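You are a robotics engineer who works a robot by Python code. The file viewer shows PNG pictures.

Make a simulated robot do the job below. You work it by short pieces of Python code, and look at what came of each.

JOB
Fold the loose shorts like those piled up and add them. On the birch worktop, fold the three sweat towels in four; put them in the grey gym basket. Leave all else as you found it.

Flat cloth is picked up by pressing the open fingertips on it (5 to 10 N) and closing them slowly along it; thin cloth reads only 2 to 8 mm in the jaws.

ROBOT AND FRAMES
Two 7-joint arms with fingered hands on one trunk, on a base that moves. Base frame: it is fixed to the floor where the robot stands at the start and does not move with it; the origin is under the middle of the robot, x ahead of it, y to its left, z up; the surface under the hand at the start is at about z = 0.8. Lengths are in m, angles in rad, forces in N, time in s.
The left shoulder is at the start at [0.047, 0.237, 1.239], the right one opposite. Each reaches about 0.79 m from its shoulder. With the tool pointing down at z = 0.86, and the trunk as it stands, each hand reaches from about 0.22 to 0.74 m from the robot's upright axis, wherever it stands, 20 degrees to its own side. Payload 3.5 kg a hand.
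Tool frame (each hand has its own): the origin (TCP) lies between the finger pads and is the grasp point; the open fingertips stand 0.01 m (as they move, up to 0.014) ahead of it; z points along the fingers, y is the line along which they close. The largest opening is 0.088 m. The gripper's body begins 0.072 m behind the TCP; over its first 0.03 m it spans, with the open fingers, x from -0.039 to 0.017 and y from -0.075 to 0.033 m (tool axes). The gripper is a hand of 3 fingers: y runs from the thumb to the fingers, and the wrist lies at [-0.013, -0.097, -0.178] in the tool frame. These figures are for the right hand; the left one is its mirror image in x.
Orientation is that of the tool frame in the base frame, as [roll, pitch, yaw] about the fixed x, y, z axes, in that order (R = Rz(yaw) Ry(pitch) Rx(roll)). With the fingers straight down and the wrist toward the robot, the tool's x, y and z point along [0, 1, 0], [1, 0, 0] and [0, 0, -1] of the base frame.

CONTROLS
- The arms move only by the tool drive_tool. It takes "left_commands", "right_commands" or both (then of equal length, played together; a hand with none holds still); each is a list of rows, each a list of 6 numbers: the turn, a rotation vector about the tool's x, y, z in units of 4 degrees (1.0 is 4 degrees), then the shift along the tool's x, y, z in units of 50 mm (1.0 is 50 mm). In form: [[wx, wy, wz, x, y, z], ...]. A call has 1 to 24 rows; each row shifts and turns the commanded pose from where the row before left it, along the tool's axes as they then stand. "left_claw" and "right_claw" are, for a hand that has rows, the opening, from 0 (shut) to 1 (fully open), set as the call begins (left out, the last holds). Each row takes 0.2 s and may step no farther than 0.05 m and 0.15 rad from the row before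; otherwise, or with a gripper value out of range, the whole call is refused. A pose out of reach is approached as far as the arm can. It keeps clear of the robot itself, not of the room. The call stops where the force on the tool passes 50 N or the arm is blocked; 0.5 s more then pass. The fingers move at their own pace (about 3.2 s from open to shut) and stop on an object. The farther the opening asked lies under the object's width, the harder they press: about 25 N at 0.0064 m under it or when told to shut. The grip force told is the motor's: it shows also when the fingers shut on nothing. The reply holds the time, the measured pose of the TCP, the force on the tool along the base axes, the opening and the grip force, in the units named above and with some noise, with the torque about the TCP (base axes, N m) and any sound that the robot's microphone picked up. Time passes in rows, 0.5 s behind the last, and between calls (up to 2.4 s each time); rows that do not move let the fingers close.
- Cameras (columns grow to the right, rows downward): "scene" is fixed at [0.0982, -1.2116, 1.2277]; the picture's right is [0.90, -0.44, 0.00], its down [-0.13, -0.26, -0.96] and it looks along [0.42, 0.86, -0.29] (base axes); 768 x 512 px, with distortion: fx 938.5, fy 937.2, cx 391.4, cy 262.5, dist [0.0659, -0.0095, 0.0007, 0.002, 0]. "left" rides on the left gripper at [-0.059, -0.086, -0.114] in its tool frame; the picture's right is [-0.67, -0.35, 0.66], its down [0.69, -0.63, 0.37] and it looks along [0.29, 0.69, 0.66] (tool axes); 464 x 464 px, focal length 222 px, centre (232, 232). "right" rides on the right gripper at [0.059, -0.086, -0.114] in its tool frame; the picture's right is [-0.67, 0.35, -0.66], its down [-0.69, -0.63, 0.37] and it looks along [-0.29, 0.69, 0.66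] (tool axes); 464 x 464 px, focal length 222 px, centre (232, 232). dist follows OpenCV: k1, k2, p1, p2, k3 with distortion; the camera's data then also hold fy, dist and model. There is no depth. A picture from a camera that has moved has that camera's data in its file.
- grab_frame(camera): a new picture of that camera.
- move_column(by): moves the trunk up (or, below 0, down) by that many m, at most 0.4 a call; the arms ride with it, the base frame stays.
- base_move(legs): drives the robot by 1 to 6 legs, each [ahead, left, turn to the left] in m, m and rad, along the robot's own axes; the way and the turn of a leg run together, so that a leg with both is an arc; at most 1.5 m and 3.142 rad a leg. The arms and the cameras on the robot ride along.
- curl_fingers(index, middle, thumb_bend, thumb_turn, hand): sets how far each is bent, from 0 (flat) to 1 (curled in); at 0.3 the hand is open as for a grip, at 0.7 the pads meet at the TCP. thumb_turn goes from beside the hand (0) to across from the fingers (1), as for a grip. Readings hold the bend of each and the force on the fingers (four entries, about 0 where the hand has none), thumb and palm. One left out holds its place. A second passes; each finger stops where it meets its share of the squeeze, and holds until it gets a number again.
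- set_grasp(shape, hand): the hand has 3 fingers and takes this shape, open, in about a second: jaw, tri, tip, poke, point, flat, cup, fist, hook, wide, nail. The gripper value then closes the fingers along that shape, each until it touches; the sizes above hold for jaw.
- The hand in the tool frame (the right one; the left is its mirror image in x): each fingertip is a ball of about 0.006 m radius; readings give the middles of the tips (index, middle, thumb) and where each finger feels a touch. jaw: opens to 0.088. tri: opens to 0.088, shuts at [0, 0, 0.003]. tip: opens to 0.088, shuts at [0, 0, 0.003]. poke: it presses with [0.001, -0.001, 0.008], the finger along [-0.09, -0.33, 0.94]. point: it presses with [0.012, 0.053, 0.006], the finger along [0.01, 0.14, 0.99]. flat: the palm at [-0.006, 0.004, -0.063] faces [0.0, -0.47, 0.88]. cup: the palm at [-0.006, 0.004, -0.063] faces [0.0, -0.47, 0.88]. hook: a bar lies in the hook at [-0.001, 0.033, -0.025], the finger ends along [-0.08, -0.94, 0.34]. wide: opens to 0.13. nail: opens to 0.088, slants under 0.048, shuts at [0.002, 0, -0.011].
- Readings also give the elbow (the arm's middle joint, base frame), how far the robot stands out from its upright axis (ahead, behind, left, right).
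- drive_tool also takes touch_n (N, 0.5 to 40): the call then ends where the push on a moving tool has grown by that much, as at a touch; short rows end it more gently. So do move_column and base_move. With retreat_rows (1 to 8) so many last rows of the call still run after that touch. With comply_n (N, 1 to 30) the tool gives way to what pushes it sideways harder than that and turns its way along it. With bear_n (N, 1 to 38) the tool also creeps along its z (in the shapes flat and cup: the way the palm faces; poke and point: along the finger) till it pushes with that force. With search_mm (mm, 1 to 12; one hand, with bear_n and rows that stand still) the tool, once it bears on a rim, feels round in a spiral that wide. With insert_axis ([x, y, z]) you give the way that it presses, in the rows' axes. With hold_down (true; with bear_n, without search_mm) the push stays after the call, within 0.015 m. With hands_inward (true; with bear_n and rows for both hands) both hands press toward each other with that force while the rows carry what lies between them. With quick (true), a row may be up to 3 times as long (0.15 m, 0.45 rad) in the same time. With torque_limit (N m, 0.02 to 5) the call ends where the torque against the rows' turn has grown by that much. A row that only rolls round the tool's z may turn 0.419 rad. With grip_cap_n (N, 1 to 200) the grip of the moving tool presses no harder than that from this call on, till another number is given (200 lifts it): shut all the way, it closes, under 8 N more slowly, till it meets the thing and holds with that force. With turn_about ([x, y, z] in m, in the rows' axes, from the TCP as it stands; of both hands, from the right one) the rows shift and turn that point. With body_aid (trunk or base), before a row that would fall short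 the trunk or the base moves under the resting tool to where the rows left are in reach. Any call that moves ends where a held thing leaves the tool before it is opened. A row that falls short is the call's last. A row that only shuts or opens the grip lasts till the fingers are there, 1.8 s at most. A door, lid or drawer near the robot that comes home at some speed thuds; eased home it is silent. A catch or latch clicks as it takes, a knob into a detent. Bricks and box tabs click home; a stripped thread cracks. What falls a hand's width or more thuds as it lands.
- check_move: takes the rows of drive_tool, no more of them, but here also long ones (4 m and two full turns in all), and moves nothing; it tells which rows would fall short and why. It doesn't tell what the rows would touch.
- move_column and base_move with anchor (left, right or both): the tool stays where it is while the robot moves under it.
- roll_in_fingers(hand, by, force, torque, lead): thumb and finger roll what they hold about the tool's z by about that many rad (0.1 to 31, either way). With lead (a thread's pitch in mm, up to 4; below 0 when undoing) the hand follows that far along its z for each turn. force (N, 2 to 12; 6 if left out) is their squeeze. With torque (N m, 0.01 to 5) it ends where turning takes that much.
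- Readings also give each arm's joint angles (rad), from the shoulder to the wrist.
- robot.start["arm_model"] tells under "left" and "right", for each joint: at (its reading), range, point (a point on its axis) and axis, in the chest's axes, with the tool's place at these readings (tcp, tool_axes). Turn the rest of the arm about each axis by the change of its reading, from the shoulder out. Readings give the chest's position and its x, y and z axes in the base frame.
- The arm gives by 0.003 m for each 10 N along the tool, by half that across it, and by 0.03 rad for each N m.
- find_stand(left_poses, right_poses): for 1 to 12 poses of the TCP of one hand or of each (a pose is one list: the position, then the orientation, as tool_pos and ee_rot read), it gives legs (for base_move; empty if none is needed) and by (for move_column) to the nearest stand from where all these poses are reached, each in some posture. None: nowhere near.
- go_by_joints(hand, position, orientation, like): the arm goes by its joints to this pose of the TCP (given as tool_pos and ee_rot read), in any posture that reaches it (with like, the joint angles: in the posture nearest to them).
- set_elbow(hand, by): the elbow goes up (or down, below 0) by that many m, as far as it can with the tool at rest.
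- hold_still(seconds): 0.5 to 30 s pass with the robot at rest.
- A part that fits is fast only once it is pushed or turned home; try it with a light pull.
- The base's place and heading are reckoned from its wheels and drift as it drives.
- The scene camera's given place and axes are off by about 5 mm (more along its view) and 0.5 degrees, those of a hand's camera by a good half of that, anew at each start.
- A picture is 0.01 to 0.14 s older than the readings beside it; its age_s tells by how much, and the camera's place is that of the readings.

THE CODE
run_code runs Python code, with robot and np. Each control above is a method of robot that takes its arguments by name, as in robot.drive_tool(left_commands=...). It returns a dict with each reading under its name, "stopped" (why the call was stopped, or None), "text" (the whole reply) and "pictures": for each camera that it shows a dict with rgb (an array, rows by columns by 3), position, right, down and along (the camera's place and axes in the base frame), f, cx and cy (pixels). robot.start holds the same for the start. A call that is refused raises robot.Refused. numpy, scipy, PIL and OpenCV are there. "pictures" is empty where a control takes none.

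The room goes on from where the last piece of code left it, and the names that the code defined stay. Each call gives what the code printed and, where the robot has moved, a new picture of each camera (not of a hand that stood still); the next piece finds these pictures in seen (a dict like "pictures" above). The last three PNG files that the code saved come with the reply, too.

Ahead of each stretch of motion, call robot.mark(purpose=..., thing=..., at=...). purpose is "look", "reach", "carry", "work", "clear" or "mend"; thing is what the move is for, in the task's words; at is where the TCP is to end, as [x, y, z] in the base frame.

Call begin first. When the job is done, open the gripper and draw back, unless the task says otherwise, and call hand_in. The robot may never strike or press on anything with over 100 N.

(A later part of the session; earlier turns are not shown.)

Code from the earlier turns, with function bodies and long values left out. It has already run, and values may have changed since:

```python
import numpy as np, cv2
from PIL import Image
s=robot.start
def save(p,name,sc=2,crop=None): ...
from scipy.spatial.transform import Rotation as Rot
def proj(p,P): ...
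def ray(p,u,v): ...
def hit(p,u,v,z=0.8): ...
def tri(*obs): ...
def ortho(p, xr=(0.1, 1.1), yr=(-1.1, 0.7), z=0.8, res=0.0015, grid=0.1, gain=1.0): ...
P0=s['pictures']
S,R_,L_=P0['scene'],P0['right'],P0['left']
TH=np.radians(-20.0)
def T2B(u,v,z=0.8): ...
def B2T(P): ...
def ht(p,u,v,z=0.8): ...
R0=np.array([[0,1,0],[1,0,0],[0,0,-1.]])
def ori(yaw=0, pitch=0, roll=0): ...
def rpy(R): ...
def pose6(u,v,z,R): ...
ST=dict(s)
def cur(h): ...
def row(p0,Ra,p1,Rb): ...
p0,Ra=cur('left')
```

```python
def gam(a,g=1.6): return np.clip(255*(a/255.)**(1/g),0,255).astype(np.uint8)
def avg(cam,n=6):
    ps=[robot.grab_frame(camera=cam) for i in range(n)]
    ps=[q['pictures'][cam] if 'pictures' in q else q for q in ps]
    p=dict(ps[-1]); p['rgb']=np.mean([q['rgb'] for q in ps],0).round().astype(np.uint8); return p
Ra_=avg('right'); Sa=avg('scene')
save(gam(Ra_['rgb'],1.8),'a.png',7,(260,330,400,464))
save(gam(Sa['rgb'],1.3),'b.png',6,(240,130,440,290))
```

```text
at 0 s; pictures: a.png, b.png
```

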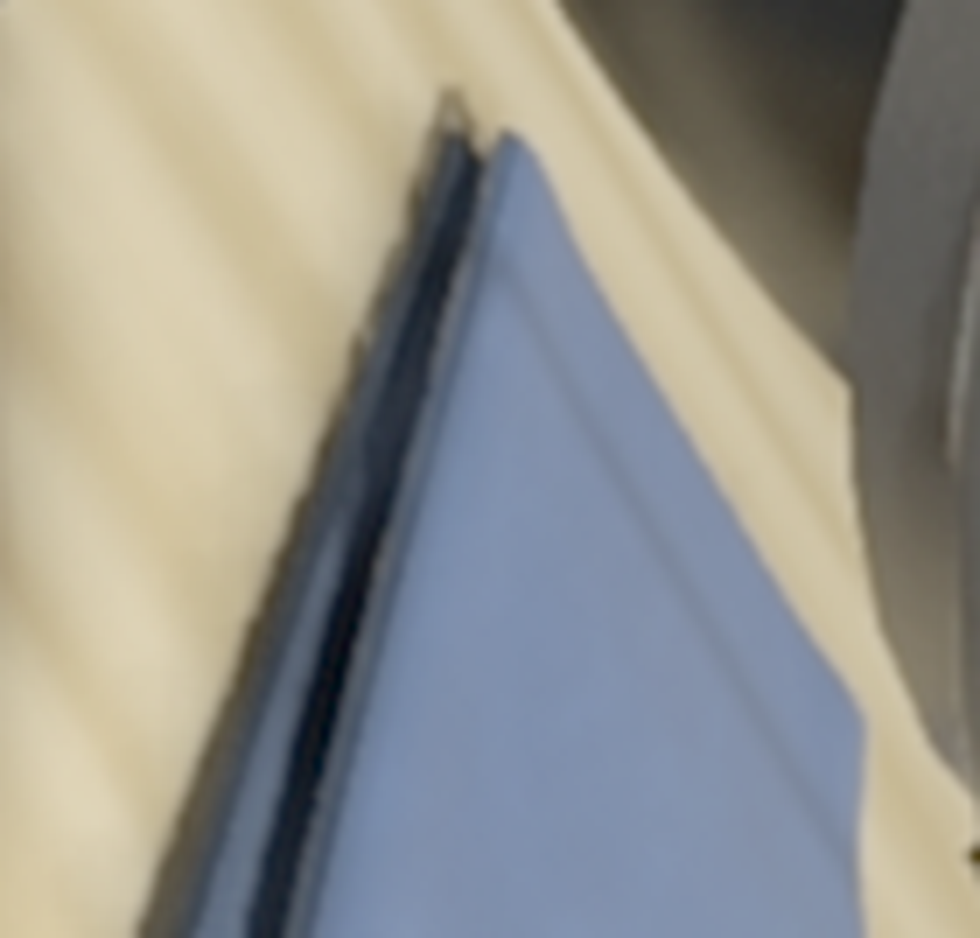

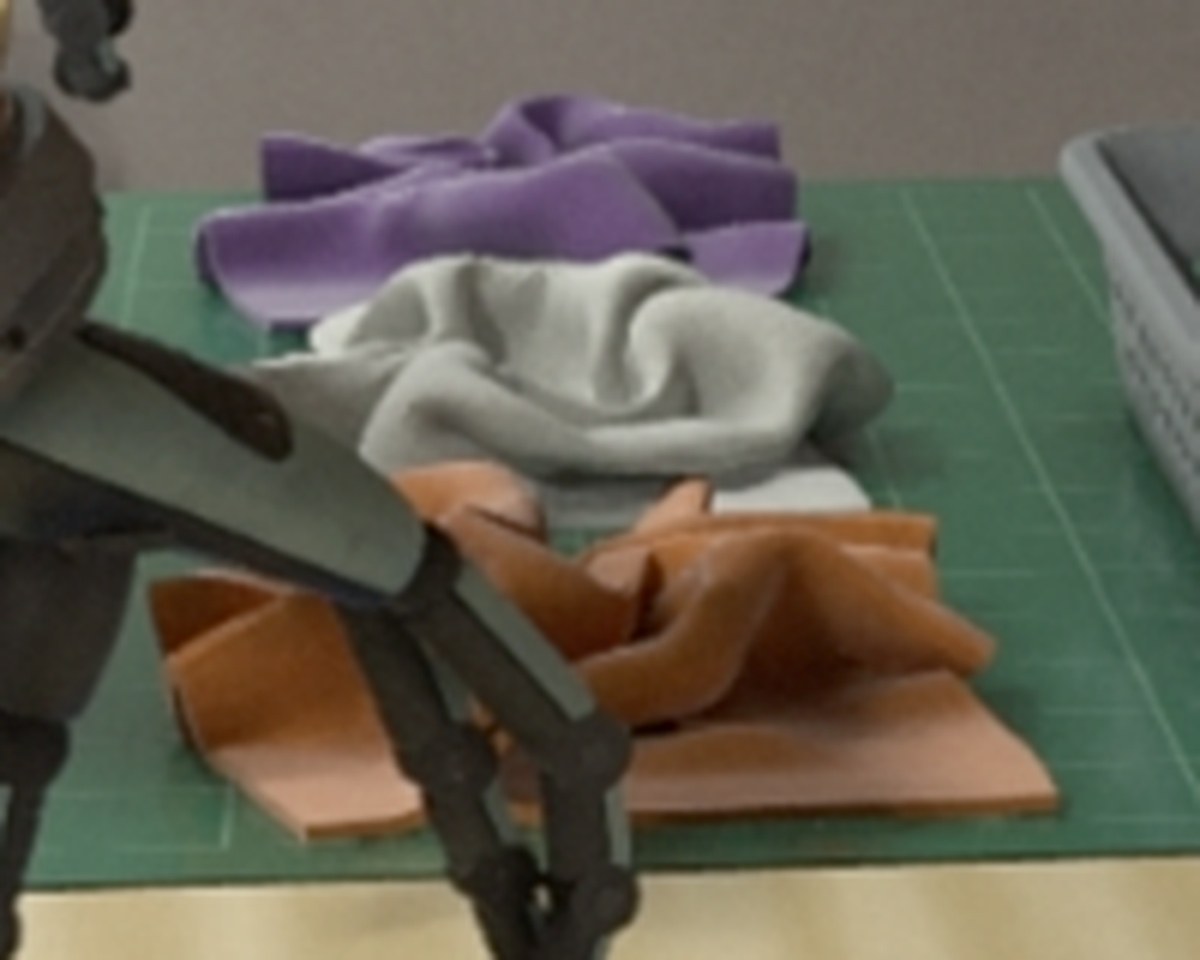

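```python
from scipy.spatial.transform import Slerp
from scipy.interpolate import PchipInterpolator
PICS={}
def upd(r,show=True):
    global ST
    for k,v in r.items():
        if k not in('pictures',): ST[k]=v
    for c,p in r.get('pictures',{}).items(): PICS[c]=p
    if show: rep(r)
    return r
def yawof(R):
    y=R[:,1]; return np.degrees(np.arctan2(y[1],y[0])-TH)
def rep(r=None):
    if r is not None and r.get('stopped'): print('STOPPED:',r['stopped'])
    for h in('left','right'):
        p,R=cur(h)
        print(h[0],'uvz',B2T(p).round(4),'yaw %.0f'%yawof(R),'zdir',B2T(R[:,2]).round(2),'F',np.round(ST[h+'_contact_force'],1),'open',ST[h+'_opening'],'grip',ST[h+'_finger_force'],'elb',B2T(ST[h+'_elbow']).round(2))
    if r is not None:
        for l in r['text'].split('\n'):
            if any(w in l.lower() for w in('sound','short','heard','left the','slip')): print('  >',l)
def base_to(u,v,hd=0,**kw):
    x,y,a=ST['robot x, y, heading']; P=T2B(u,v); th=TH+np.radians(hd)-a
    d=Rot.from_euler('z',-a).apply([P[0]-x,P[1]-y,0])[:2]
    if abs(th)>1e-4:
        V=np.array([[np.sin(th),-(1-np.cos(th))],[1-np.cos(th),np.sin(th)]])/th; d=np.linalg.solve(V,d)
    r=upd(robot.base_move(legs=[[float(d[0]),float(d[1]),float(th)]],**kw))
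    x,y,a=ST['robot x, y, heading']; print('base',B2T([x,y,0]).round(3),np.degrees(a-TH).round(1)); return r
def sample(h,wps,n,ease=True):
    # wps: list of (uvz, R or None); smooth path from the present pose
    p0,Ra=cur(h); Ps=[p0];Rs=[Ra]
    for w in wps:
        Ps.append(T2B(*w[0])); Rs.append(Rs[-1] if w[1] is None else w[1])
    return np.array(Ps),Rs
def plan(spec,step=0.04,astep=0.12,ease=True,nmin=1):
    hs=list(spec); data={h:sample(h,spec[h],0) for h in hs}
    m=len(spec[hs[0]]); seg=np.zeros(m)
    for h in hs:
        Ps,Rs=data[h]
        for i in range(m):
            seg[i]=max(seg[i],np.linalg.norm(Ps[i+1]-Ps[i])/step,Rot.from_matrix(Rs[i].T@Rs[i+1]).magnitude()/astep,1e-3)
    t=np.r_[0,np.cumsum(seg)]
    n=max(nmin,int(np.ceil(t[-1]))+(1 if ease and t[-1]>2 else 0))
    while True:
        w=np.ones(n)
        if ease and n>2: w[0]=w[-1]=0.5
        tt=np.r_[0,np.cumsum(w)]/w.sum()*t[-1]; tt[-1]=t[-1]
        out={};ok=True
        for h in hs:
            Ps,Rs=data[h]
            pp=PchipInterpolator(t,Ps)(tt) if m>1 else Ps[0]+(Ps[1]-Ps[0])*(tt/t[-1])[:,None]
            RR=Slerp(t,Rot.from_matrix(np.array(Rs)))(tt).as_matrix()
            rows=[row(pp[i],RR[i],pp[i+1],RR[i+1]) for i in range(n)]
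            a=np.array(rows)
            if np.linalg.norm(a[:,3:],axis=1).max()>0.98 or np.radians(np.linalg.norm(a[:,:3],axis=1).max()*4)>0.147: ok=False
            out[h]=rows
        if ok: return out
        n+=1
def go(L=None,R=None,lc=None,rc=None,step=0.04,astep=0.12,check=False,ease=True,nmin=1,tail=0,show=True,**kw):
    spec={}
    if L is not None: spec['left']=L
    if R is not None: spec['right']=R
    rows=plan(spec,step,astep,ease,nmin)
    for h in rows: rows[h]+= [[0.]*6]*tail
    n=len(next(iter(rows.values())))
    if check:
        if n>24:
            k=int(np.ceil(n/23)); rows=plan(spec,step*k,astep*k,False) if False else rows
        a={h+'_commands':rows[h][:24] for h in rows}
        t=robot.check_move(**a)['text']; print(n,'rows:',' | '.join(l for l in t.split('\n') if 'fingertips' not in l)); return
    k=int(np.ceil(n/24)); m=int(np.ceil(n/k))
    for i in range(0,n,m):
        a={h+'_commands':rows[h][i:i+m] for h in rows}
        if lc is not None: a['left_claw']=lc
        if rc is not None: a['right_claw']=rc
        r=upd(robot.drive_tool(**a,**kw),show and i+m>=n)
        if r['stopped']:
            print('STOP',r['stopped']); break
    return r
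def mark(purpose,thing,uvz): robot.mark(purpose=purpose,thing=thing,at=[float(a) for a in T2B(*uvz)])
mark('reach','loose shorts',(0.48,-0.54,0.94))
r=base_to(0.10,-0.13)
print(r['text'])
```

```text
l uvz [ 0.5314 -0.1851  1.0245] yaw 0 zdir [-0.  0. -1.] F [-0.6  1.  -0.1] open 0.0876 grip 0.0 elb [0.42 0.1  1.11]
r uvz [ 0.4852 -0.5422  0.9409] yaw 0 zdir [-0.  0. -1.] F [ 1.8 -0.6  0.5] open 0.0876 grip 0.1 elb [ 0.16 -0.67  1.25]
base [ 0.107 -0.133  0.   ] 0.3
t: 2.1
left_tool_pos: [0.436, -0.3557, 1.0245]
left_ee_rot: [-3.138, -0.003, 1.229]
left_contact_force: [-0.6, 1.0, -0.1]
left_torque: [-0.09, 0.01, 0.03]
left_opening: 0.0876
left_finger_force: 0.0
left_shape: jaw
left_bend: [0.3, 0.3, 0.3, 0.97]
left_finger forces: [0.1, 0.0, 0.0, 0.0, 0.0, 0.0]
left_fingertips: [[-0.0054, 0.0491, 0.0012], [0.009, 0.0497, 0.0028], [0.0003, -0.0496, 0.0007]]
left_joint angles: [1.173, 0.255, -0.991, 1.859, 1.44, -2.445, 2.347]
left_elbow: [0.433, -0.049, 1.114]
right_tool_pos: [0.2705, -0.6754, 0.9409]
right_ee_rot: [-3.138, -0.002, 1.23]
right_contact_force: [1.8, -0.6, 0.5]
right_torque: [0.14, 0.32, 0.04]
right_opening: 0.0876
right_finger_force: 0.1
right_shape: jaw
right_bend: [0.3, 0.3, 0.3, 0.97]
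right_finger forces: [0.0, 0.1, 0.0, 0.1, 0.0, 0.0]
right_fingertips: [[0.0046, 0.0486, 0.0019], [-0.0086, 0.0498, 0.0031], [0.0001, -0.05, 0.0004]]
right_joint angles: [-0.082, 1.669, -0.314, 2.149, 1.03, -0.766, 1.148]
right_elbow: [-0.083, -0.685, 1.246]
trunk travel left (down, up): [-0.305, 0.149]
robot x, y, heading: [0.0555, -0.1613, -0.344]
stands out: [0.49, 0.26, 0.31, 0.61]
chest position: [0.0423, -0.1587, 1.23]
chest axes: [[0.9405, -0.334, -0.0627], [0.3348, 0.9423, 0.0028], [0.0581, -0.0236, 0.998]]
at 2 s; pictures: scene, right, left
```

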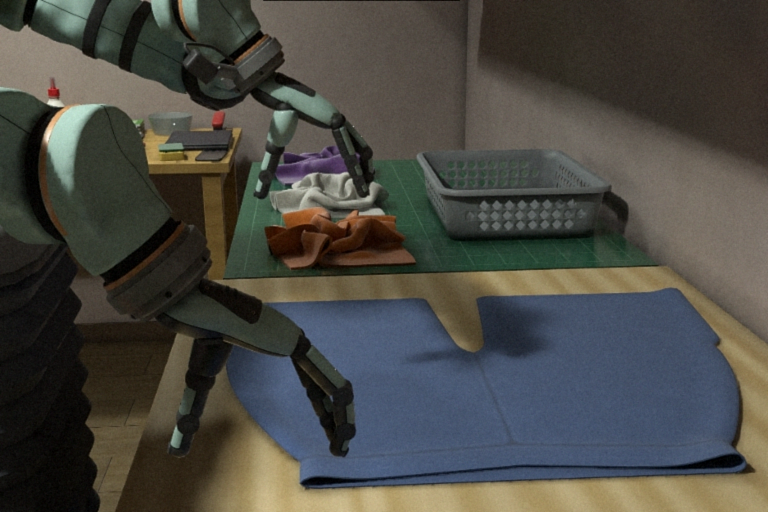

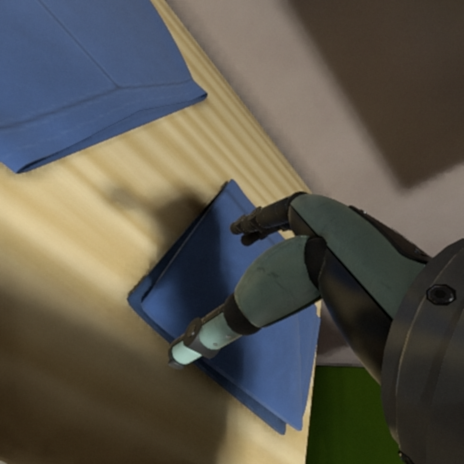

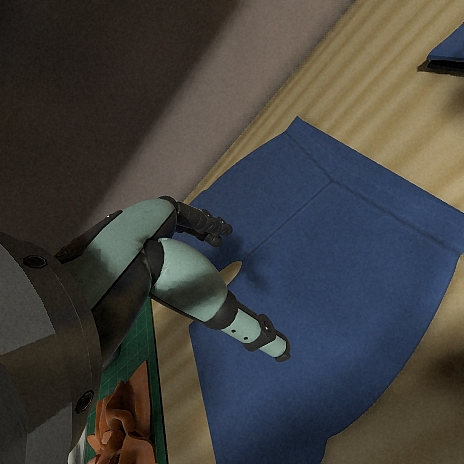

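```python
def orthoT(p,ur=(0.3,1.1),vr=(-1.0,0.4),z=0.8,res=0.001,grid=0.1,gain=1.3):
    us=np.arange(ur[1],ur[0],-res);vs=np.arange(vr[1],vr[0],-res)
    U,V=np.meshgrid(us,vs,indexing='ij'); c,s_=np.cos(TH),np.sin(TH)
    uv=proj(p,np.stack([c*U-s_*V,s_*U+c*V,np.full_like(U,z)],-1)); uv=np.nan_to_num(uv,nan=-10).astype(np.float32)
    im=np.ascontiguousarray(gam(cv2.remap(p['rgb'],uv[...,0],uv[...,1],cv2.INTER_CUBIC),gain))
    if grid:
        ov=im.copy()
        gu=np.arange(np.ceil(ur[0]/grid-1e-6)*grid,ur[1],grid);gv=np.arange(np.ceil(vr[0]/grid-1e-6)*grid,vr[1],grid)
        for x in gu: r=int(round((ur[1]-x)/res));cv2.line(ov,(0,r),(im.shape[1],r),(255,255,255),1)
        for y in gv: c=int(round((vr[1]-y)/res));cv2.line(ov,(c,0),(c,im.shape[0]),(255,255,255),1)
        im=cv2.addWeighted(im,0.75,ov,0.25,0)
        for x in gu: r=int(round((ur[1]-x)/res));cv2.putText(im,'%.2f'%x,(2,r-2),0,0.45,(255,255,0),1)
        for y in gv: c=int(round((vr[1]-y)/res));cv2.putText(im,'%.2f'%y,(c+2,12),0,0.45,(255,255,0),1)
    return im
def so(p,name,**k): Image.fromarray(orthoT(p,**k)).save(name)
R1=avg('right');L1=avg('left');S1=avg('scene')
save(gam(R1['rgb'],1.8),'a.png',4,(110,160,350,450))
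so(R1,'b.png',ur=(0.3,1.0),vr=(-1.0,-0.2),z=0.83,res=0.0008,gain=1.7)
so(L1,'c.png',ur=(0.3,1.1),vr=(-0.7,0.3),z=0.805,gain=1.7)
```

```text
at 2 s; pictures: a.png, b.png, c.png
```

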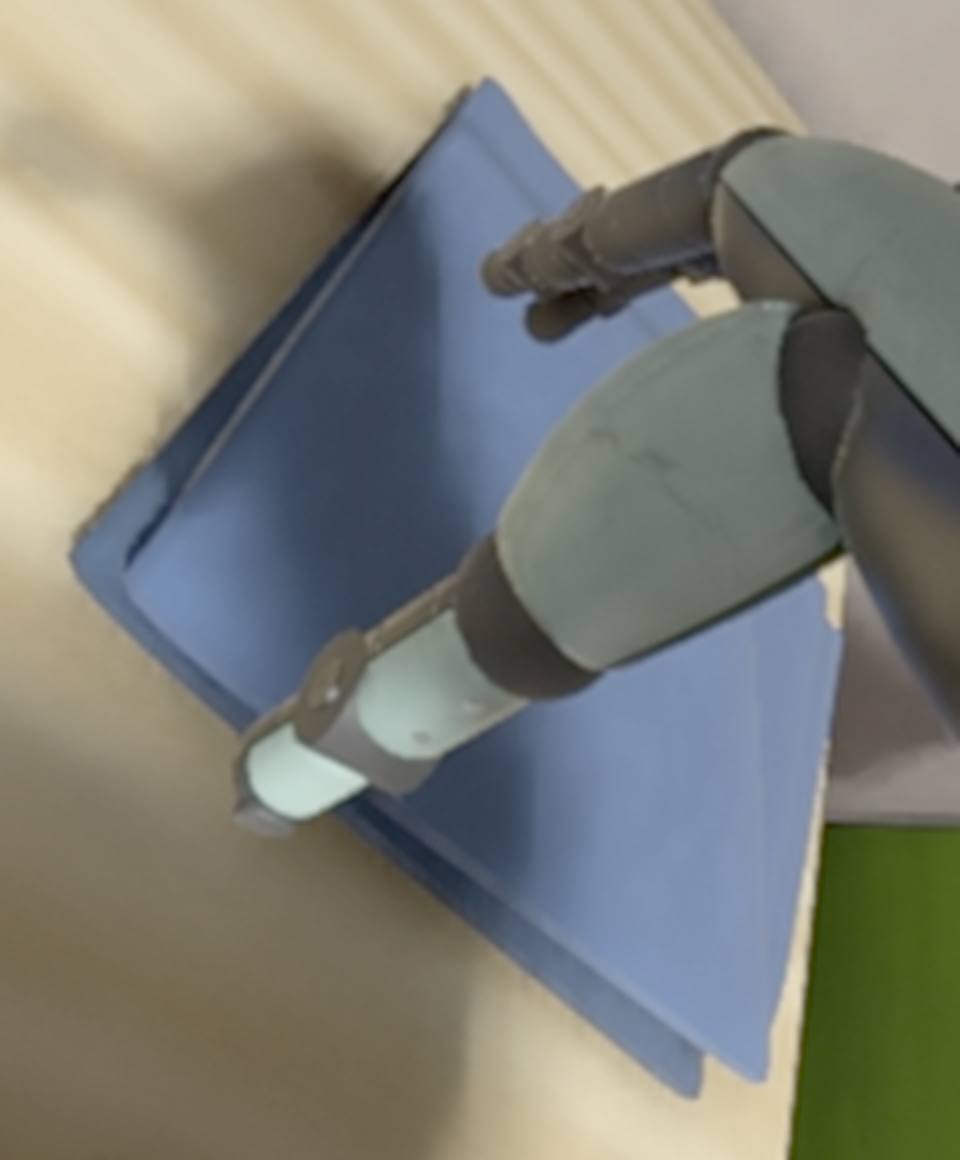

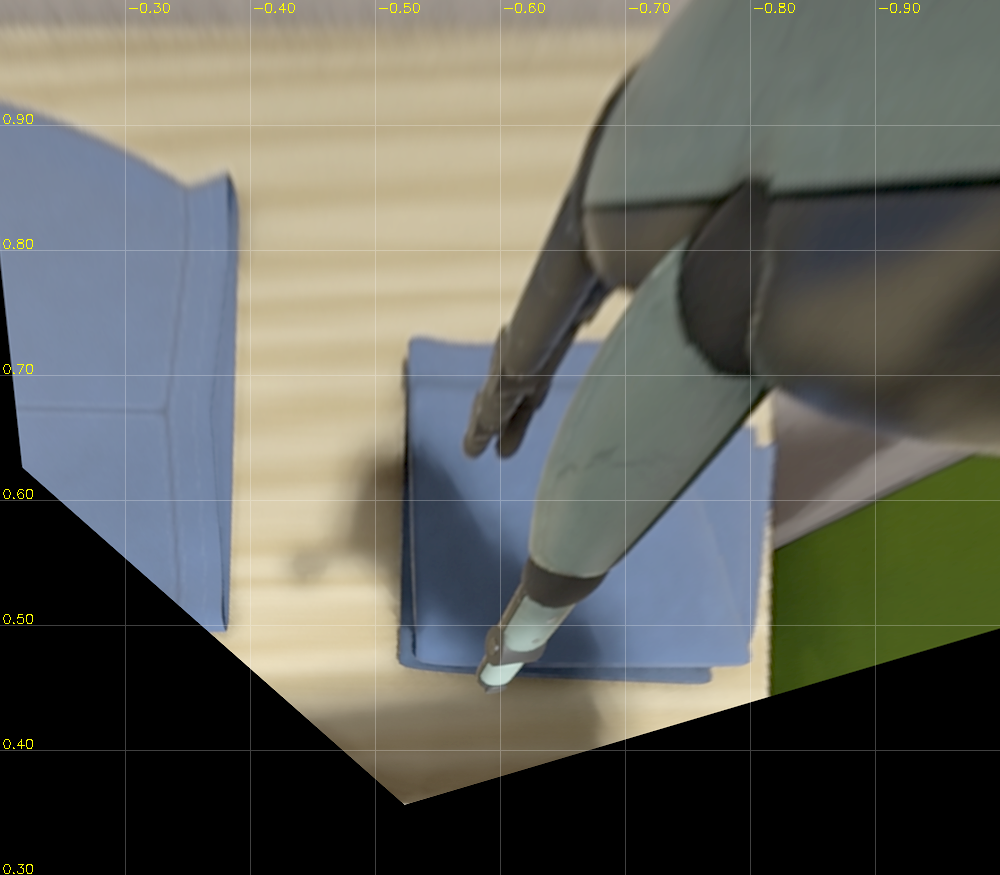

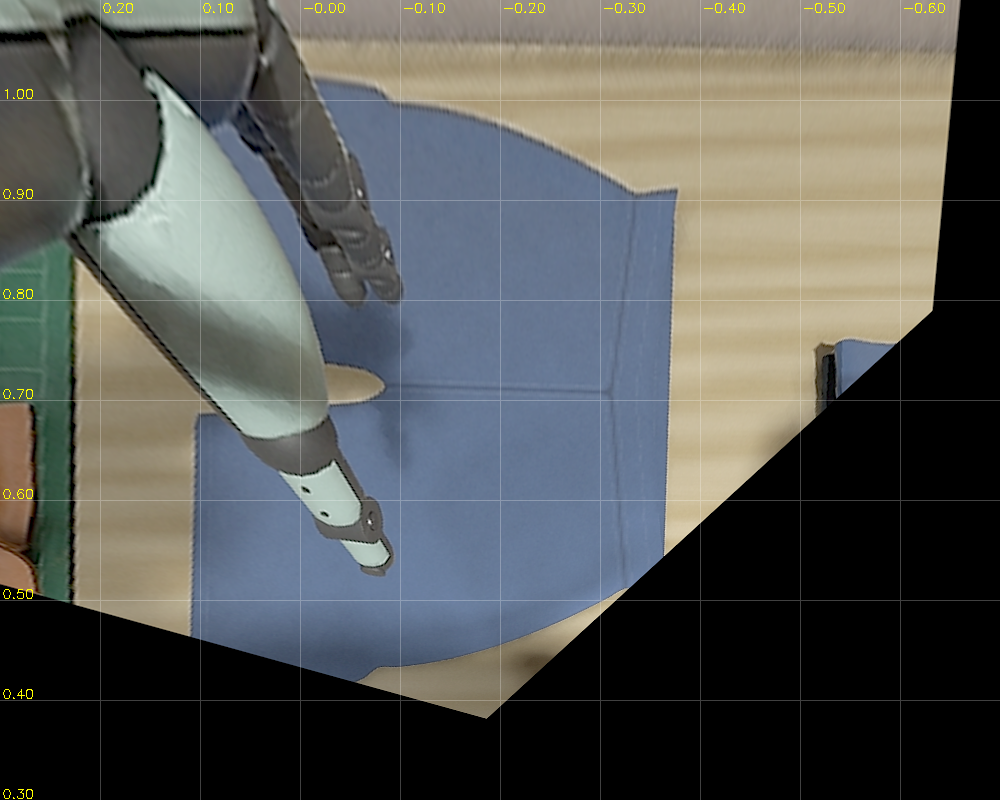

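```python
def triT(*o):
    X,e=tri(*o); return B2T(X).round(4),e
save(gam(L1['rgb'],1.9),'a.png',12,(400,10,464,90))
print('pile top far-left',triT((Ra_,333,348.5),(R1,232,179.5),(L1,427,58)))
print('waist far corner',triT((R1,206,94),(L1,297.5,116),(S1,744,458)))
print('waist seam mid',triT((R1,118,87.5),(L1,332.5,180.5),(S1,514,443)))
print('waist near corner',triT((R1,17,173),(Ra_,205,381),(S1,302,486)))
for z in (0.82,0.83,0.84,0.85):
    print(z,[ht(R1,*q,z)[:2] for q in [(232,179.5),(141,303),(301,430),(319,318)]],ht(Ra_,333,348.5,z)[:2],ht(Ra_,383,432,z)[:2])
print('lower',[ht(R1,*q,0.81)[:2] for q in [(128,298),(284,434)]])
save(gam(S1['rgb'],1.4),'b.png',2.5,(200,270,768,512))
```

```text
pile top far-left (array([ 0.7431, -0.5302,  0.8189]), [0.0046, 0.0009, 0.0054])
waist far corner (array([ 0.8997, -0.3737,  0.811 ]), [0.0023, 0.0005, 0.0025])
waist seam mid (array([ 0.7065, -0.3109,  0.8029]), [0.0027, 0.0014, 0.0016])
waist near corner (array([ 0.5061, -0.3703,  0.8061]), [0.0005, 0.002, 0.0022])
0.82 [array([ 0.742, -0.531]), array([ 0.478, -0.535]), array([ 0.474, -0.814]), array([ 0.653, -0.83 ])] [ 0.742 -0.535] [ 0.745 -0.73 ]
0.83 [array([ 0.728, -0.529]), array([ 0.474, -0.533]), array([ 0.471, -0.8  ]), array([ 0.642, -0.815])] [ 0.728 -0.522] [ 0.73  -0.708]
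0.84 [array([ 0.713, -0.527]), array([ 0.471, -0.531]), array([ 0.467, -0.786]), array([ 0.631, -0.801])] [ 0.713 -0.509] [ 0.716 -0.687]
0.85 [array([ 0.699, -0.525]), array([ 0.468, -0.528]), array([ 0.464, -0.772]), array([ 0.621, -0.786])] [ 0.698 -0.496] [ 0.701 -0.666]
lower [array([ 0.477, -0.523]), array([ 0.46 , -0.793])]
at 2 s; pictures: a.png, b.png
```

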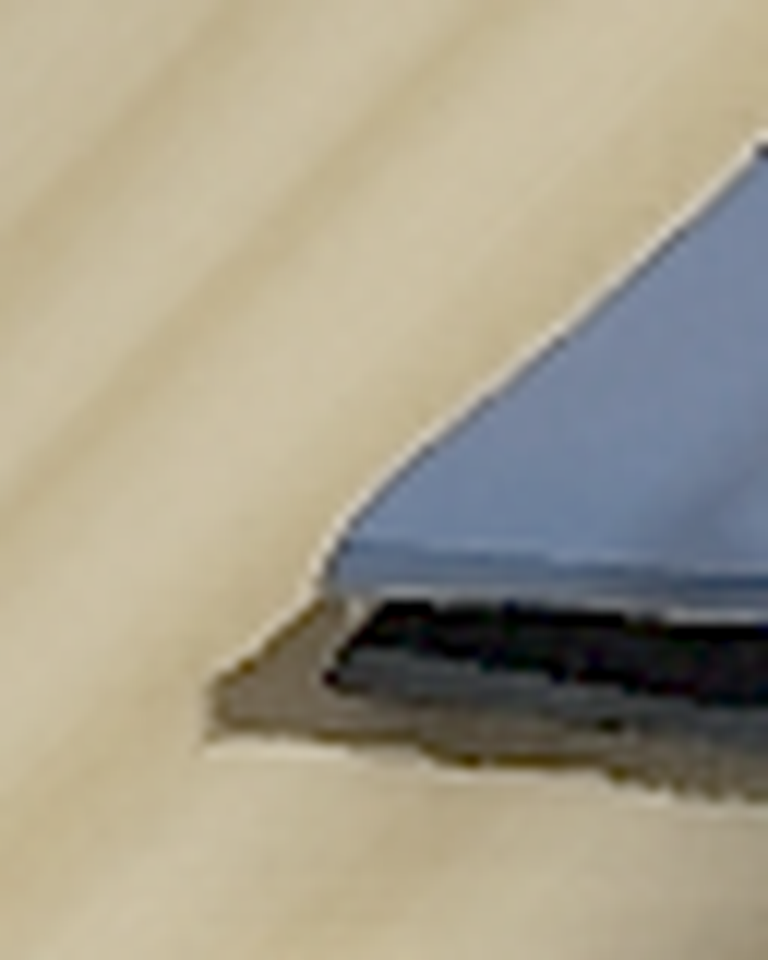

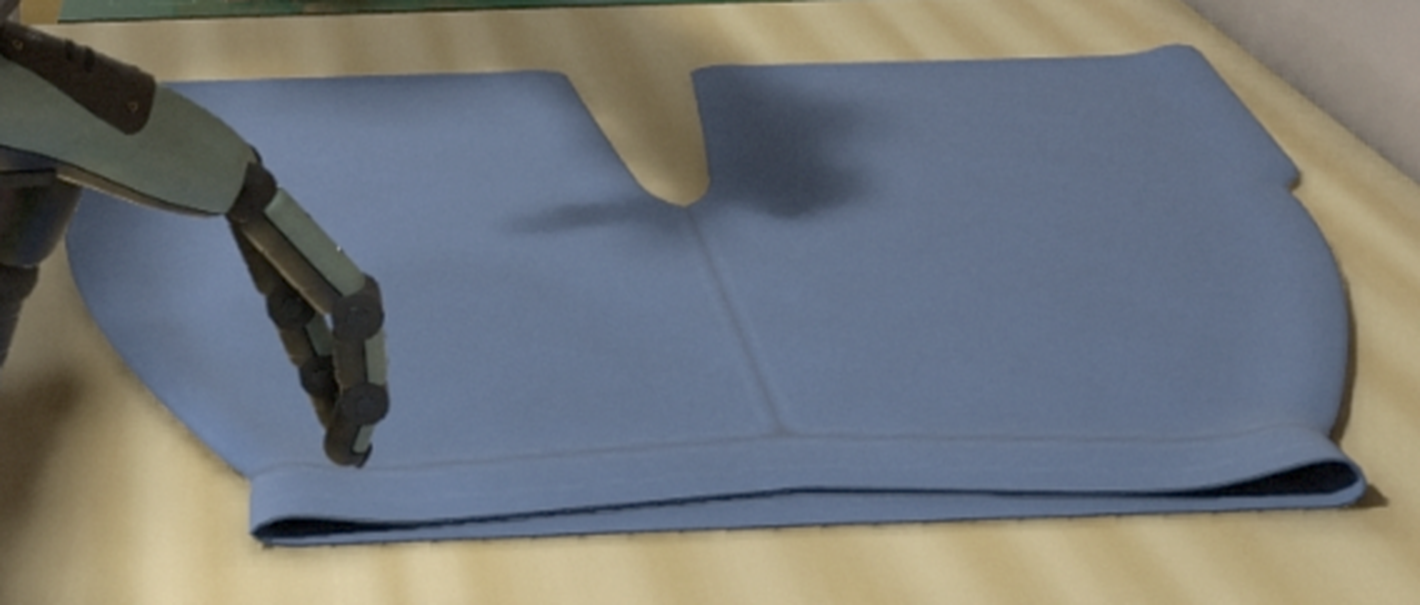

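```python
R1b=avg('right',16)
a=R1b['rgb'].astype(float)
c=a[285:445,265:335]; c=np.clip((c-40)*2.2,0,255).astype(np.uint8)
save(c,'a.png',7)
c=a[250:340,115:200]; c=np.clip((c-15)*2.5,0,255).astype(np.uint8)
save(c,'b.png',8)
go(R=[((0.50,-0.70,1.0),ori(-55))],check=True)
go(R=[((0.55,-0.72,1.0),ori(-55))],check=True)
go(R=[((0.48,-0.76,1.0),ori(-40))],check=True)
```

```text
10 rows: every row is in reach
10 rows: every row is in reach
7 rows: every row is in reach
at 2 s; pictures: scene, a.png, b.png
```

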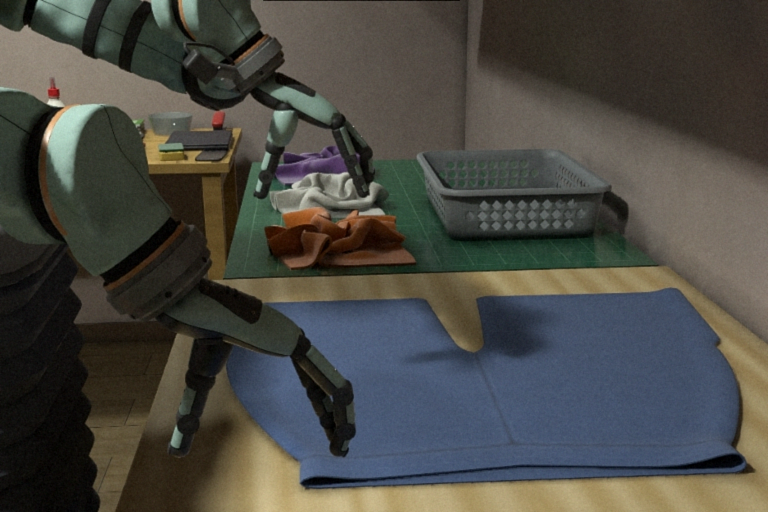

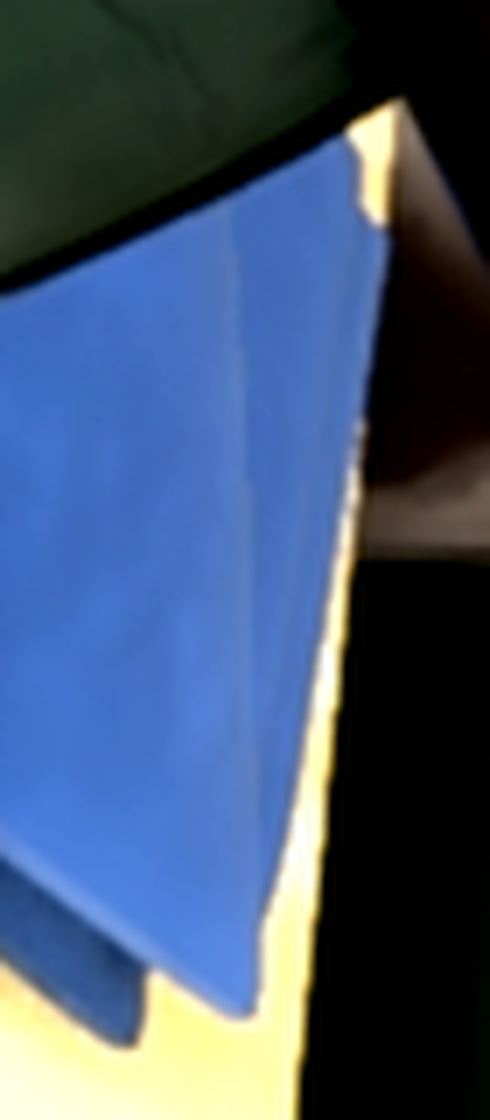

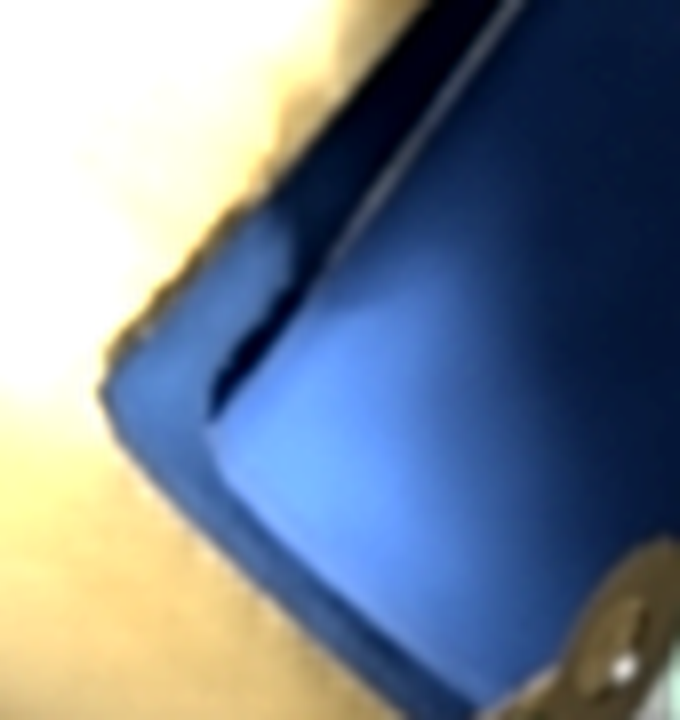

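```python
CAMT={}
for h in('left','right'):
    p,R=cur(h); c=PICS[h]
    CAMT[h]={'position':R.T@(c['position']-p),**{k:R.T@c[k] for k in('right','down','along')}}
def vcam(h,uvz,R):
    c=CAMT[h]; return {'position':T2B(*uvz)+R@c['position'],**{k:R@c[k] for k in('right','down','along')},'f':221.6,'cx':232,'cy':232}
def preview(h,cands,polys,name):
    ims=[]
    for uvz,R in cands:
        im=np.ascontiguousarray(PICS[h]['rgb']//2); c=vcam(h,uvz,R)
        for poly in polys:
            P=np.array([T2B(*q) for q in poly]); P=np.vstack([np.linspace(P[i],P[(i+1)%len(P)],30) for i in range(len(P))])
            for q in proj(c,P):
                if np.all(np.isfinite(q)) and np.abs(q).max()<2000: cv2.circle(im,(int(q[0]),int(q[1])),1,(255,0,0),-1)
        ims.append(im)
    Image.fromarray(np.hstack(ims)).save(name)
pile=[(0.476,-0.533,0.82),(0.743,-0.533,0.82),(0.745,-0.73,0.82),(0.68,-0.83,0.82),(0.474,-0.815,0.82)]
preview('right',[((0.52,-0.72,1.02),ori(-55)),((0.48,-0.76,1.0),ori(-40)),((0.47,-0.72,1.03),ori(-65))],[pile],'a.png')
```

```text
Traceback (most recent call last):
  File "code10", line 4, in <module>
    p,R=cur(h); c=PICS[h]
                  ~~~~^^^
KeyError: 'left'
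at 2 s; pictures: none, as the robot has not moved
```

```python
PICS['left']=L1;PICS['right']=R1
CAMT={}
for h in('left','right'):
    p,R=cur(h); c=PICS[h]
    CAMT[h]={'position':R.T@(c['position']-p),**{k:R.T@c[k] for k in('right','down','along')}}
def vcam(h,uvz,R):
    c=CAMT[h]; return {'position':T2B(*uvz)+R@c['position'],**{k:R@c[k] for k in('right','down','along')},'f':221.6,'cx':232,'cy':232}
def preview(h,cands,polys,name):
    ims=[]
    for uvz,R in cands:
        im=np.ascontiguousarray(PICS[h]['rgb']//2); c=vcam(h,uvz,R)
        for poly in polys:
            P=np.array([T2B(*q) for q in poly]); P=np.vstack([np.linspace(P[i],P[(i+1)%len(P)],30) for i in range(len(P))])
            for q in proj(c,P):
                if np.all(np.isfinite(q)) and np.abs(q).max()<2000: cv2.circle(im,(int(q[0]),int(q[1])),1,(255,0,0),-1)
        ims.append(im)
    Image.fromarray(np.hstack(ims)).save(name)
pile=[(0.476,-0.533,0.82),(0.743,-0.533,0.82),(0.745,-0.73,0.82),(0.68,-0.83,0.82),(0.474,-0.815,0.82)]
preview('right',[((0.52,-0.72,1.02),ori(-55)),((0.48,-0.76,1.0),ori(-40)),((0.47,-0.72,1.03),ori(-65))],[pile],'a.png')
```

```text
at 2 s; pictures: a.png
```

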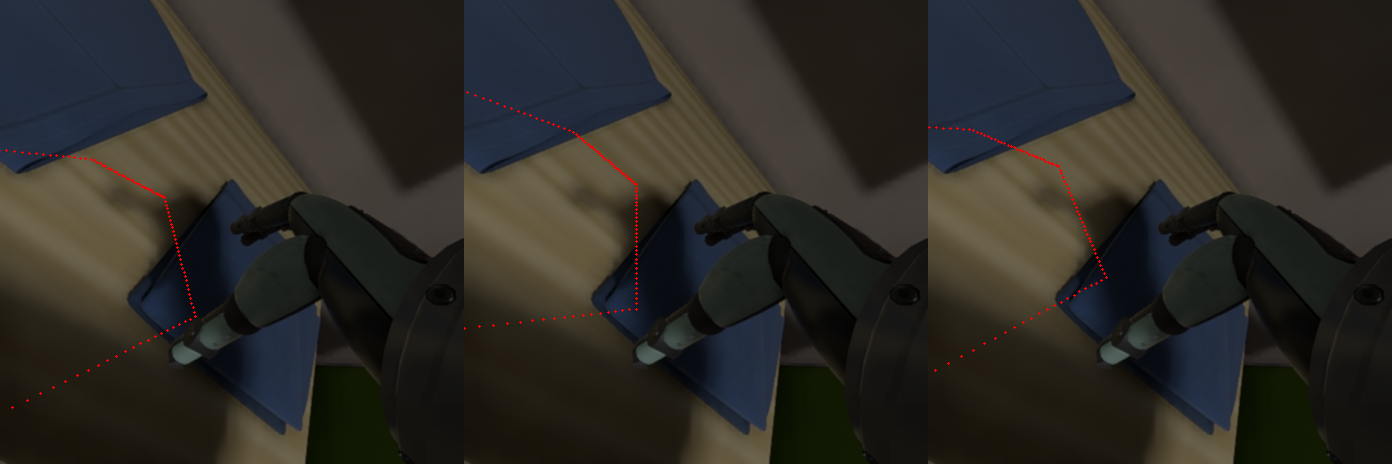

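```python
go(L=[((0.44,0.09,0.90),ori(0))],R=[((0.48,-0.76,1.0),ori(-30))],check=True)
mark('look','piled shorts',(0.48,-0.76,1.0))
r=go(L=[((0.44,0.09,0.90),ori(0))],R=[((0.48,-0.76,1.0),ori(-30))],lc=0.52,rc=0.52)
R2=avg('right',10);L2=avg('left');S2=avg('scene')
so(R2,'a.png',ur=(0.4,0.85),vr=(-0.9,-0.45),z=0.82,res=0.0005,gain=1.6,grid=0.05)
so(L2,'b.png',ur=(0.3,0.9),vr=(-0.45,0.25),z=0.803,res=0.0007,gain=1.6,grid=0.05)
print(ST['left_fingertips'])
```

```text
9 rows: every row is in reach
l uvz [0.4396 0.0918 0.9011] yaw -0 zdir [ 0. -0. -1.] F [1.5 0.2 2.4] open 0.0451 grip 0.1 elb [0.24 0.37 1.12]
r uvz [ 0.4798 -0.7586  1.0008] yaw -30 zdir [-0. -0. -1.] F [ 0.4 -1.6  0.3] open 0.0444 grip 0.1 elb [ 0.24 -0.59  1.4 ]
[[-0.0047, 0.0276, 0.0036], [0.0089, 0.0277, 0.0035], [0.0007, -0.0284, 0.0026]]
at 5 s; pictures: scene, right, left, a.png, b.png
```

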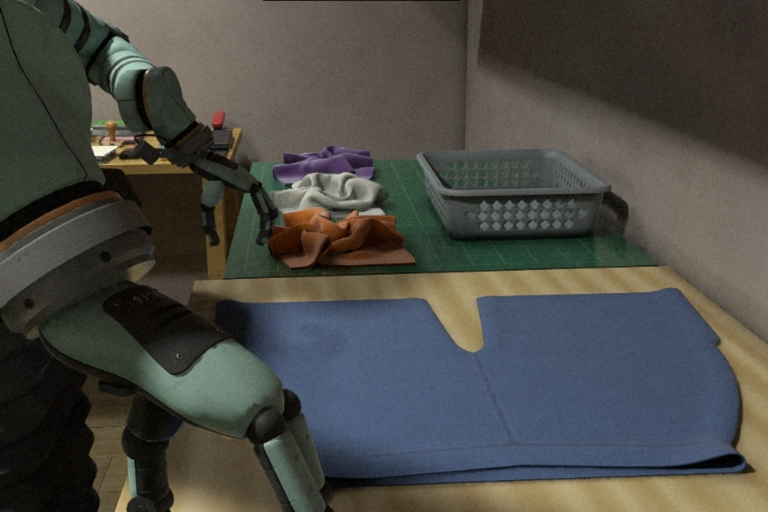

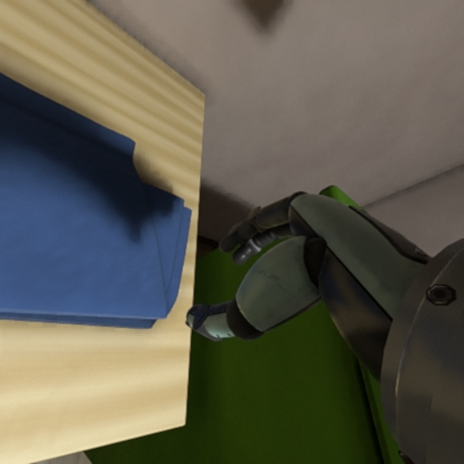

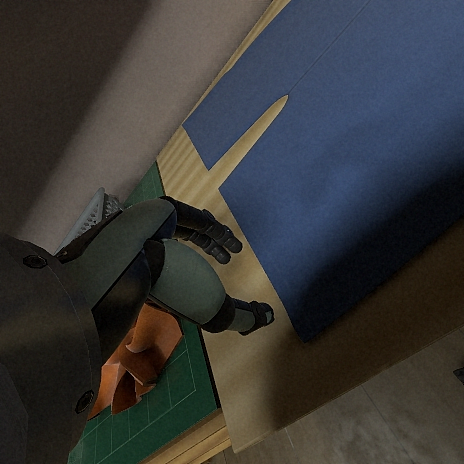

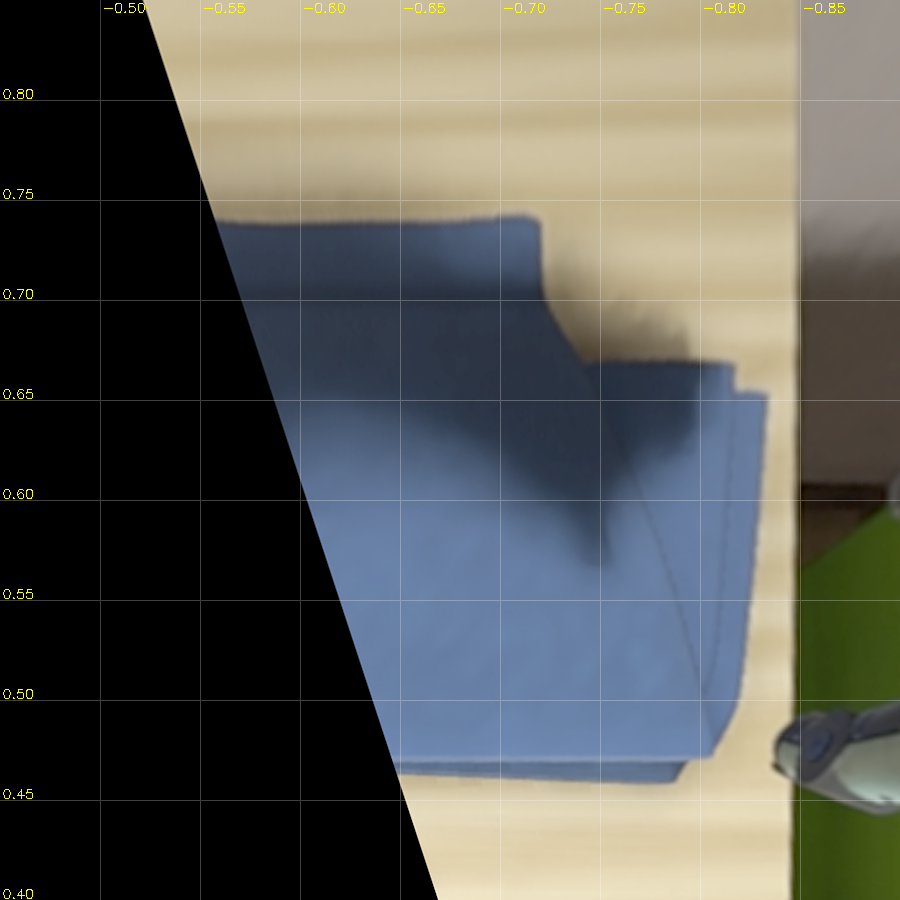

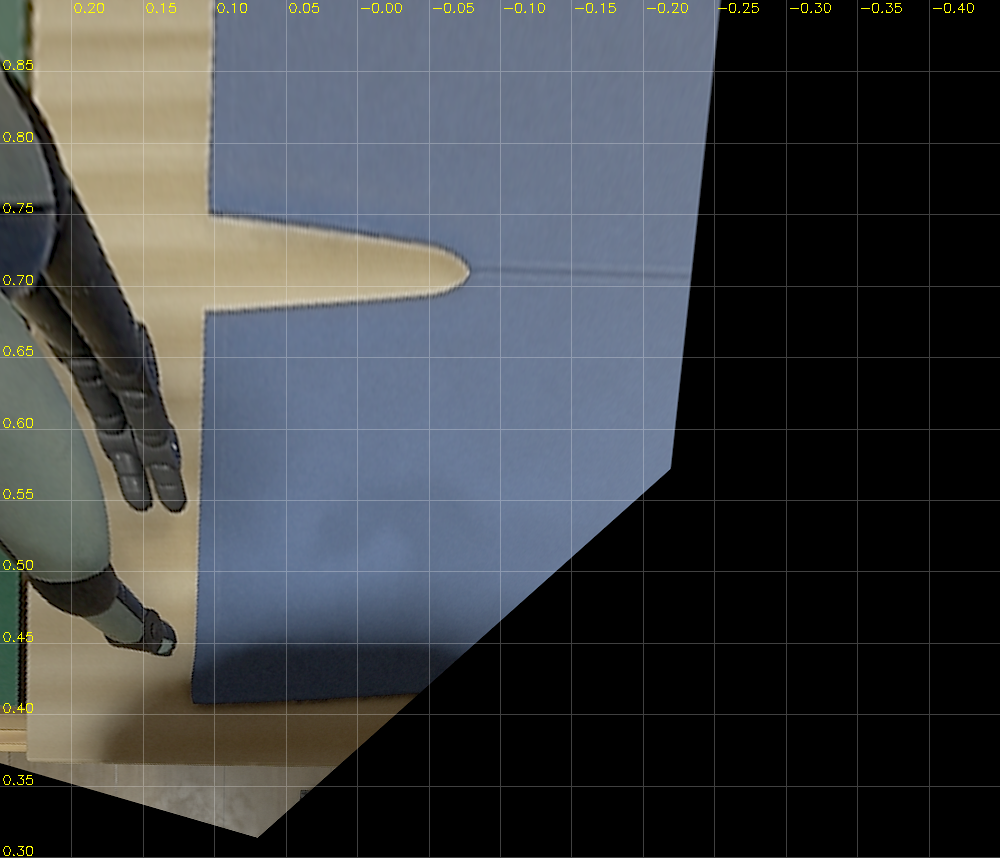

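```python
mark('reach','loose shorts',(0.528,-0.348,0.812))
r=go(L=[((0.432,0.09,0.87),ori(0)),((0.43,0.09,0.835),ori(0))],R=[((0.525,-0.37,0.89),ori(0)),((0.528,-0.348,0.835),ori(0))])
R3=avg('right');L3=avg('left');S3=avg('scene')
so(R3,'a.png',ur=(0.4,0.75),vr=(-0.5,-0.15),z=0.805,res=0.0005,gain=1.8,grid=0.05)
so(L3,'b.png',ur=(0.33,0.68),vr=(-0.1,0.25),z=0.803,res=0.0005,gain=1.8,grid=0.05)
```

```text
l uvz [0.4291 0.0906 0.8354] yaw 0 zdir [ 0. -0. -1.] F [-0.9  0.7  2.2] open 0.0451 grip 0.1 elb [0.22 0.36 1.08]
r uvz [ 0.5289 -0.348   0.8377] yaw -0 zdir [ 0.  0. -1.] F [1.  0.3 1.7] open 0.0444 grip 0.1 elb [ 0.25 -0.58  1.04]
at 9 s; pictures: scene, right, left, a.png, b.png
```

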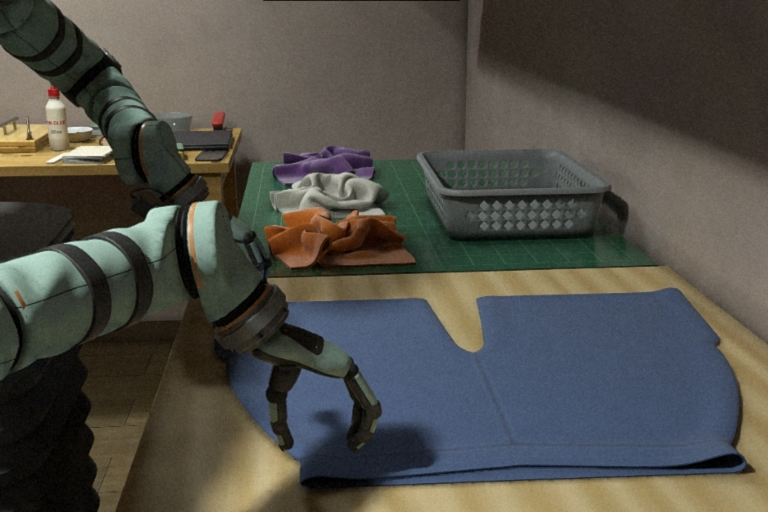

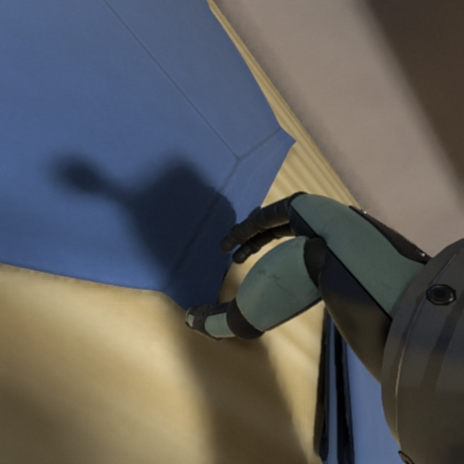

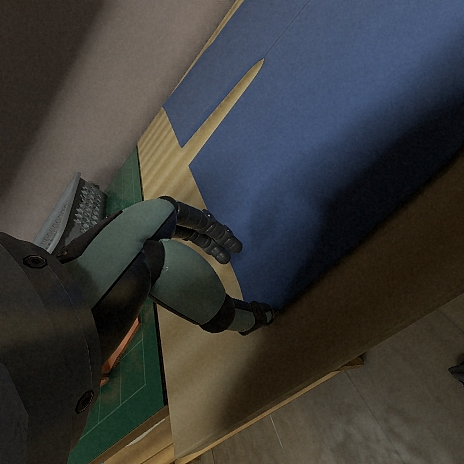

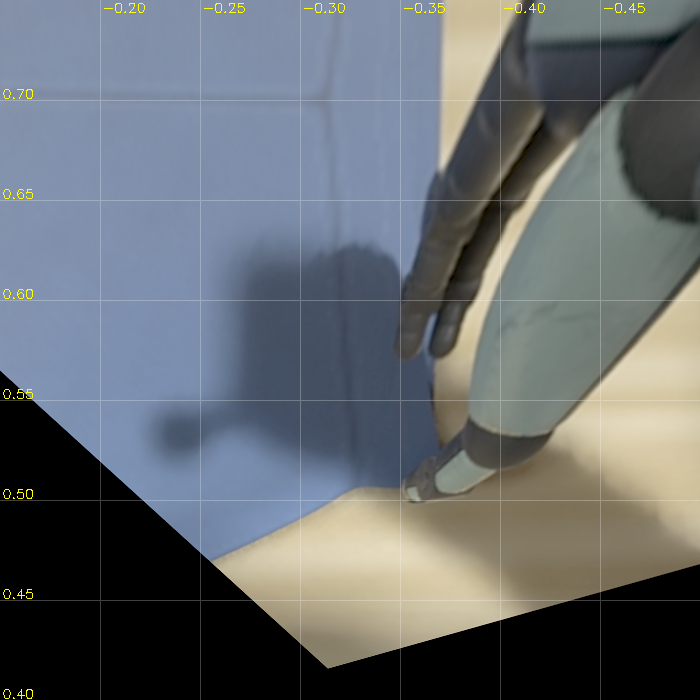

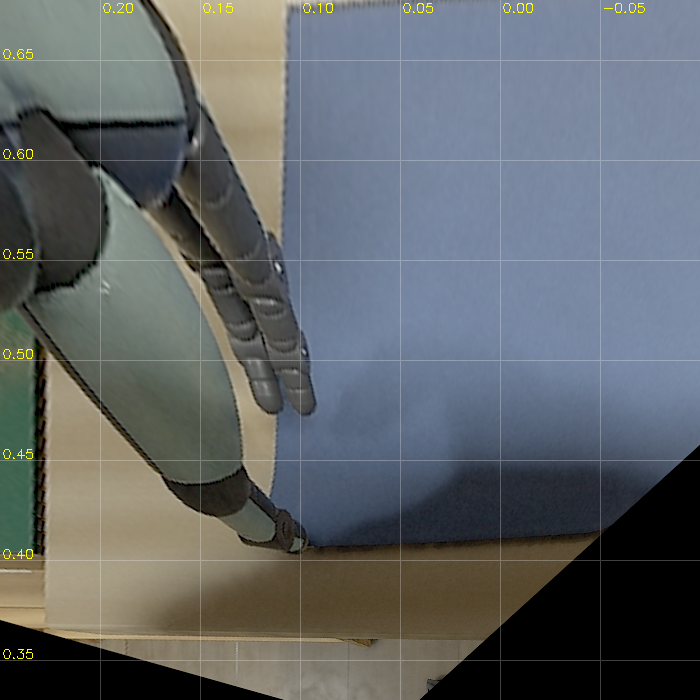

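```python
Z=[0.]*6
def still(hs,n,lc=None,rc=None,show=True,**kw):
    a={h+'_commands':[Z]*n for h in hs}
    if lc is not None: a['left_claw']=lc
    if rc is not None: a['right_claw']=rc
    return upd(robot.drive_tool(**a,**kw),show)
BOTH=('left','right')
r=go(L=[((0.429,0.088,0.815),ori(0))],R=[((0.527,-0.342,0.817),ori(0))],step=0.008,tail=4,bear_n=6)
print(ST['left_finger forces'],ST['right_finger forces'],ST['t'])
print(r['text'][:300])
```

```text
l uvz [0.4294 0.0882 0.815 ] yaw 0 zdir [ 0. -0. -1.] F [-0.2  1.   0.1] open 0.0451 grip 0.1 elb [0.22 0.35 1.07]
r uvz [ 0.5269 -0.342   0.8203] yaw 0 zdir [ 0. -0. -1.] F [ 2.1 -0.8  2. ] open 0.0444 grip 0.0 elb [ 0.25 -0.57  1.03]
[0.0, 0.0, 0.1, 0.0, 0.0, 0.1] [0.0, 0.0, 0.0, 0.1, 0.0, 0.0] 11.4
t: 11.4
left_tool_pos: [0.4337, -0.064, 0.815]
left_ee_rot: [3.14, 0.002, 1.227]
left_contact_force: [-0.2, 1.0, 0.1]
left_mean force: [0.73, 0.16, 0.72]
left_torque: [-0.09, 0.05, 0.14]
left_opening: 0.0451
left_finger_force: 0.1
left_shape: jaw
left_bend: [0.5, 0.49, 0.49, 1.0]
left_finger forces:
at 11 s; pictures: scene, right, left
```

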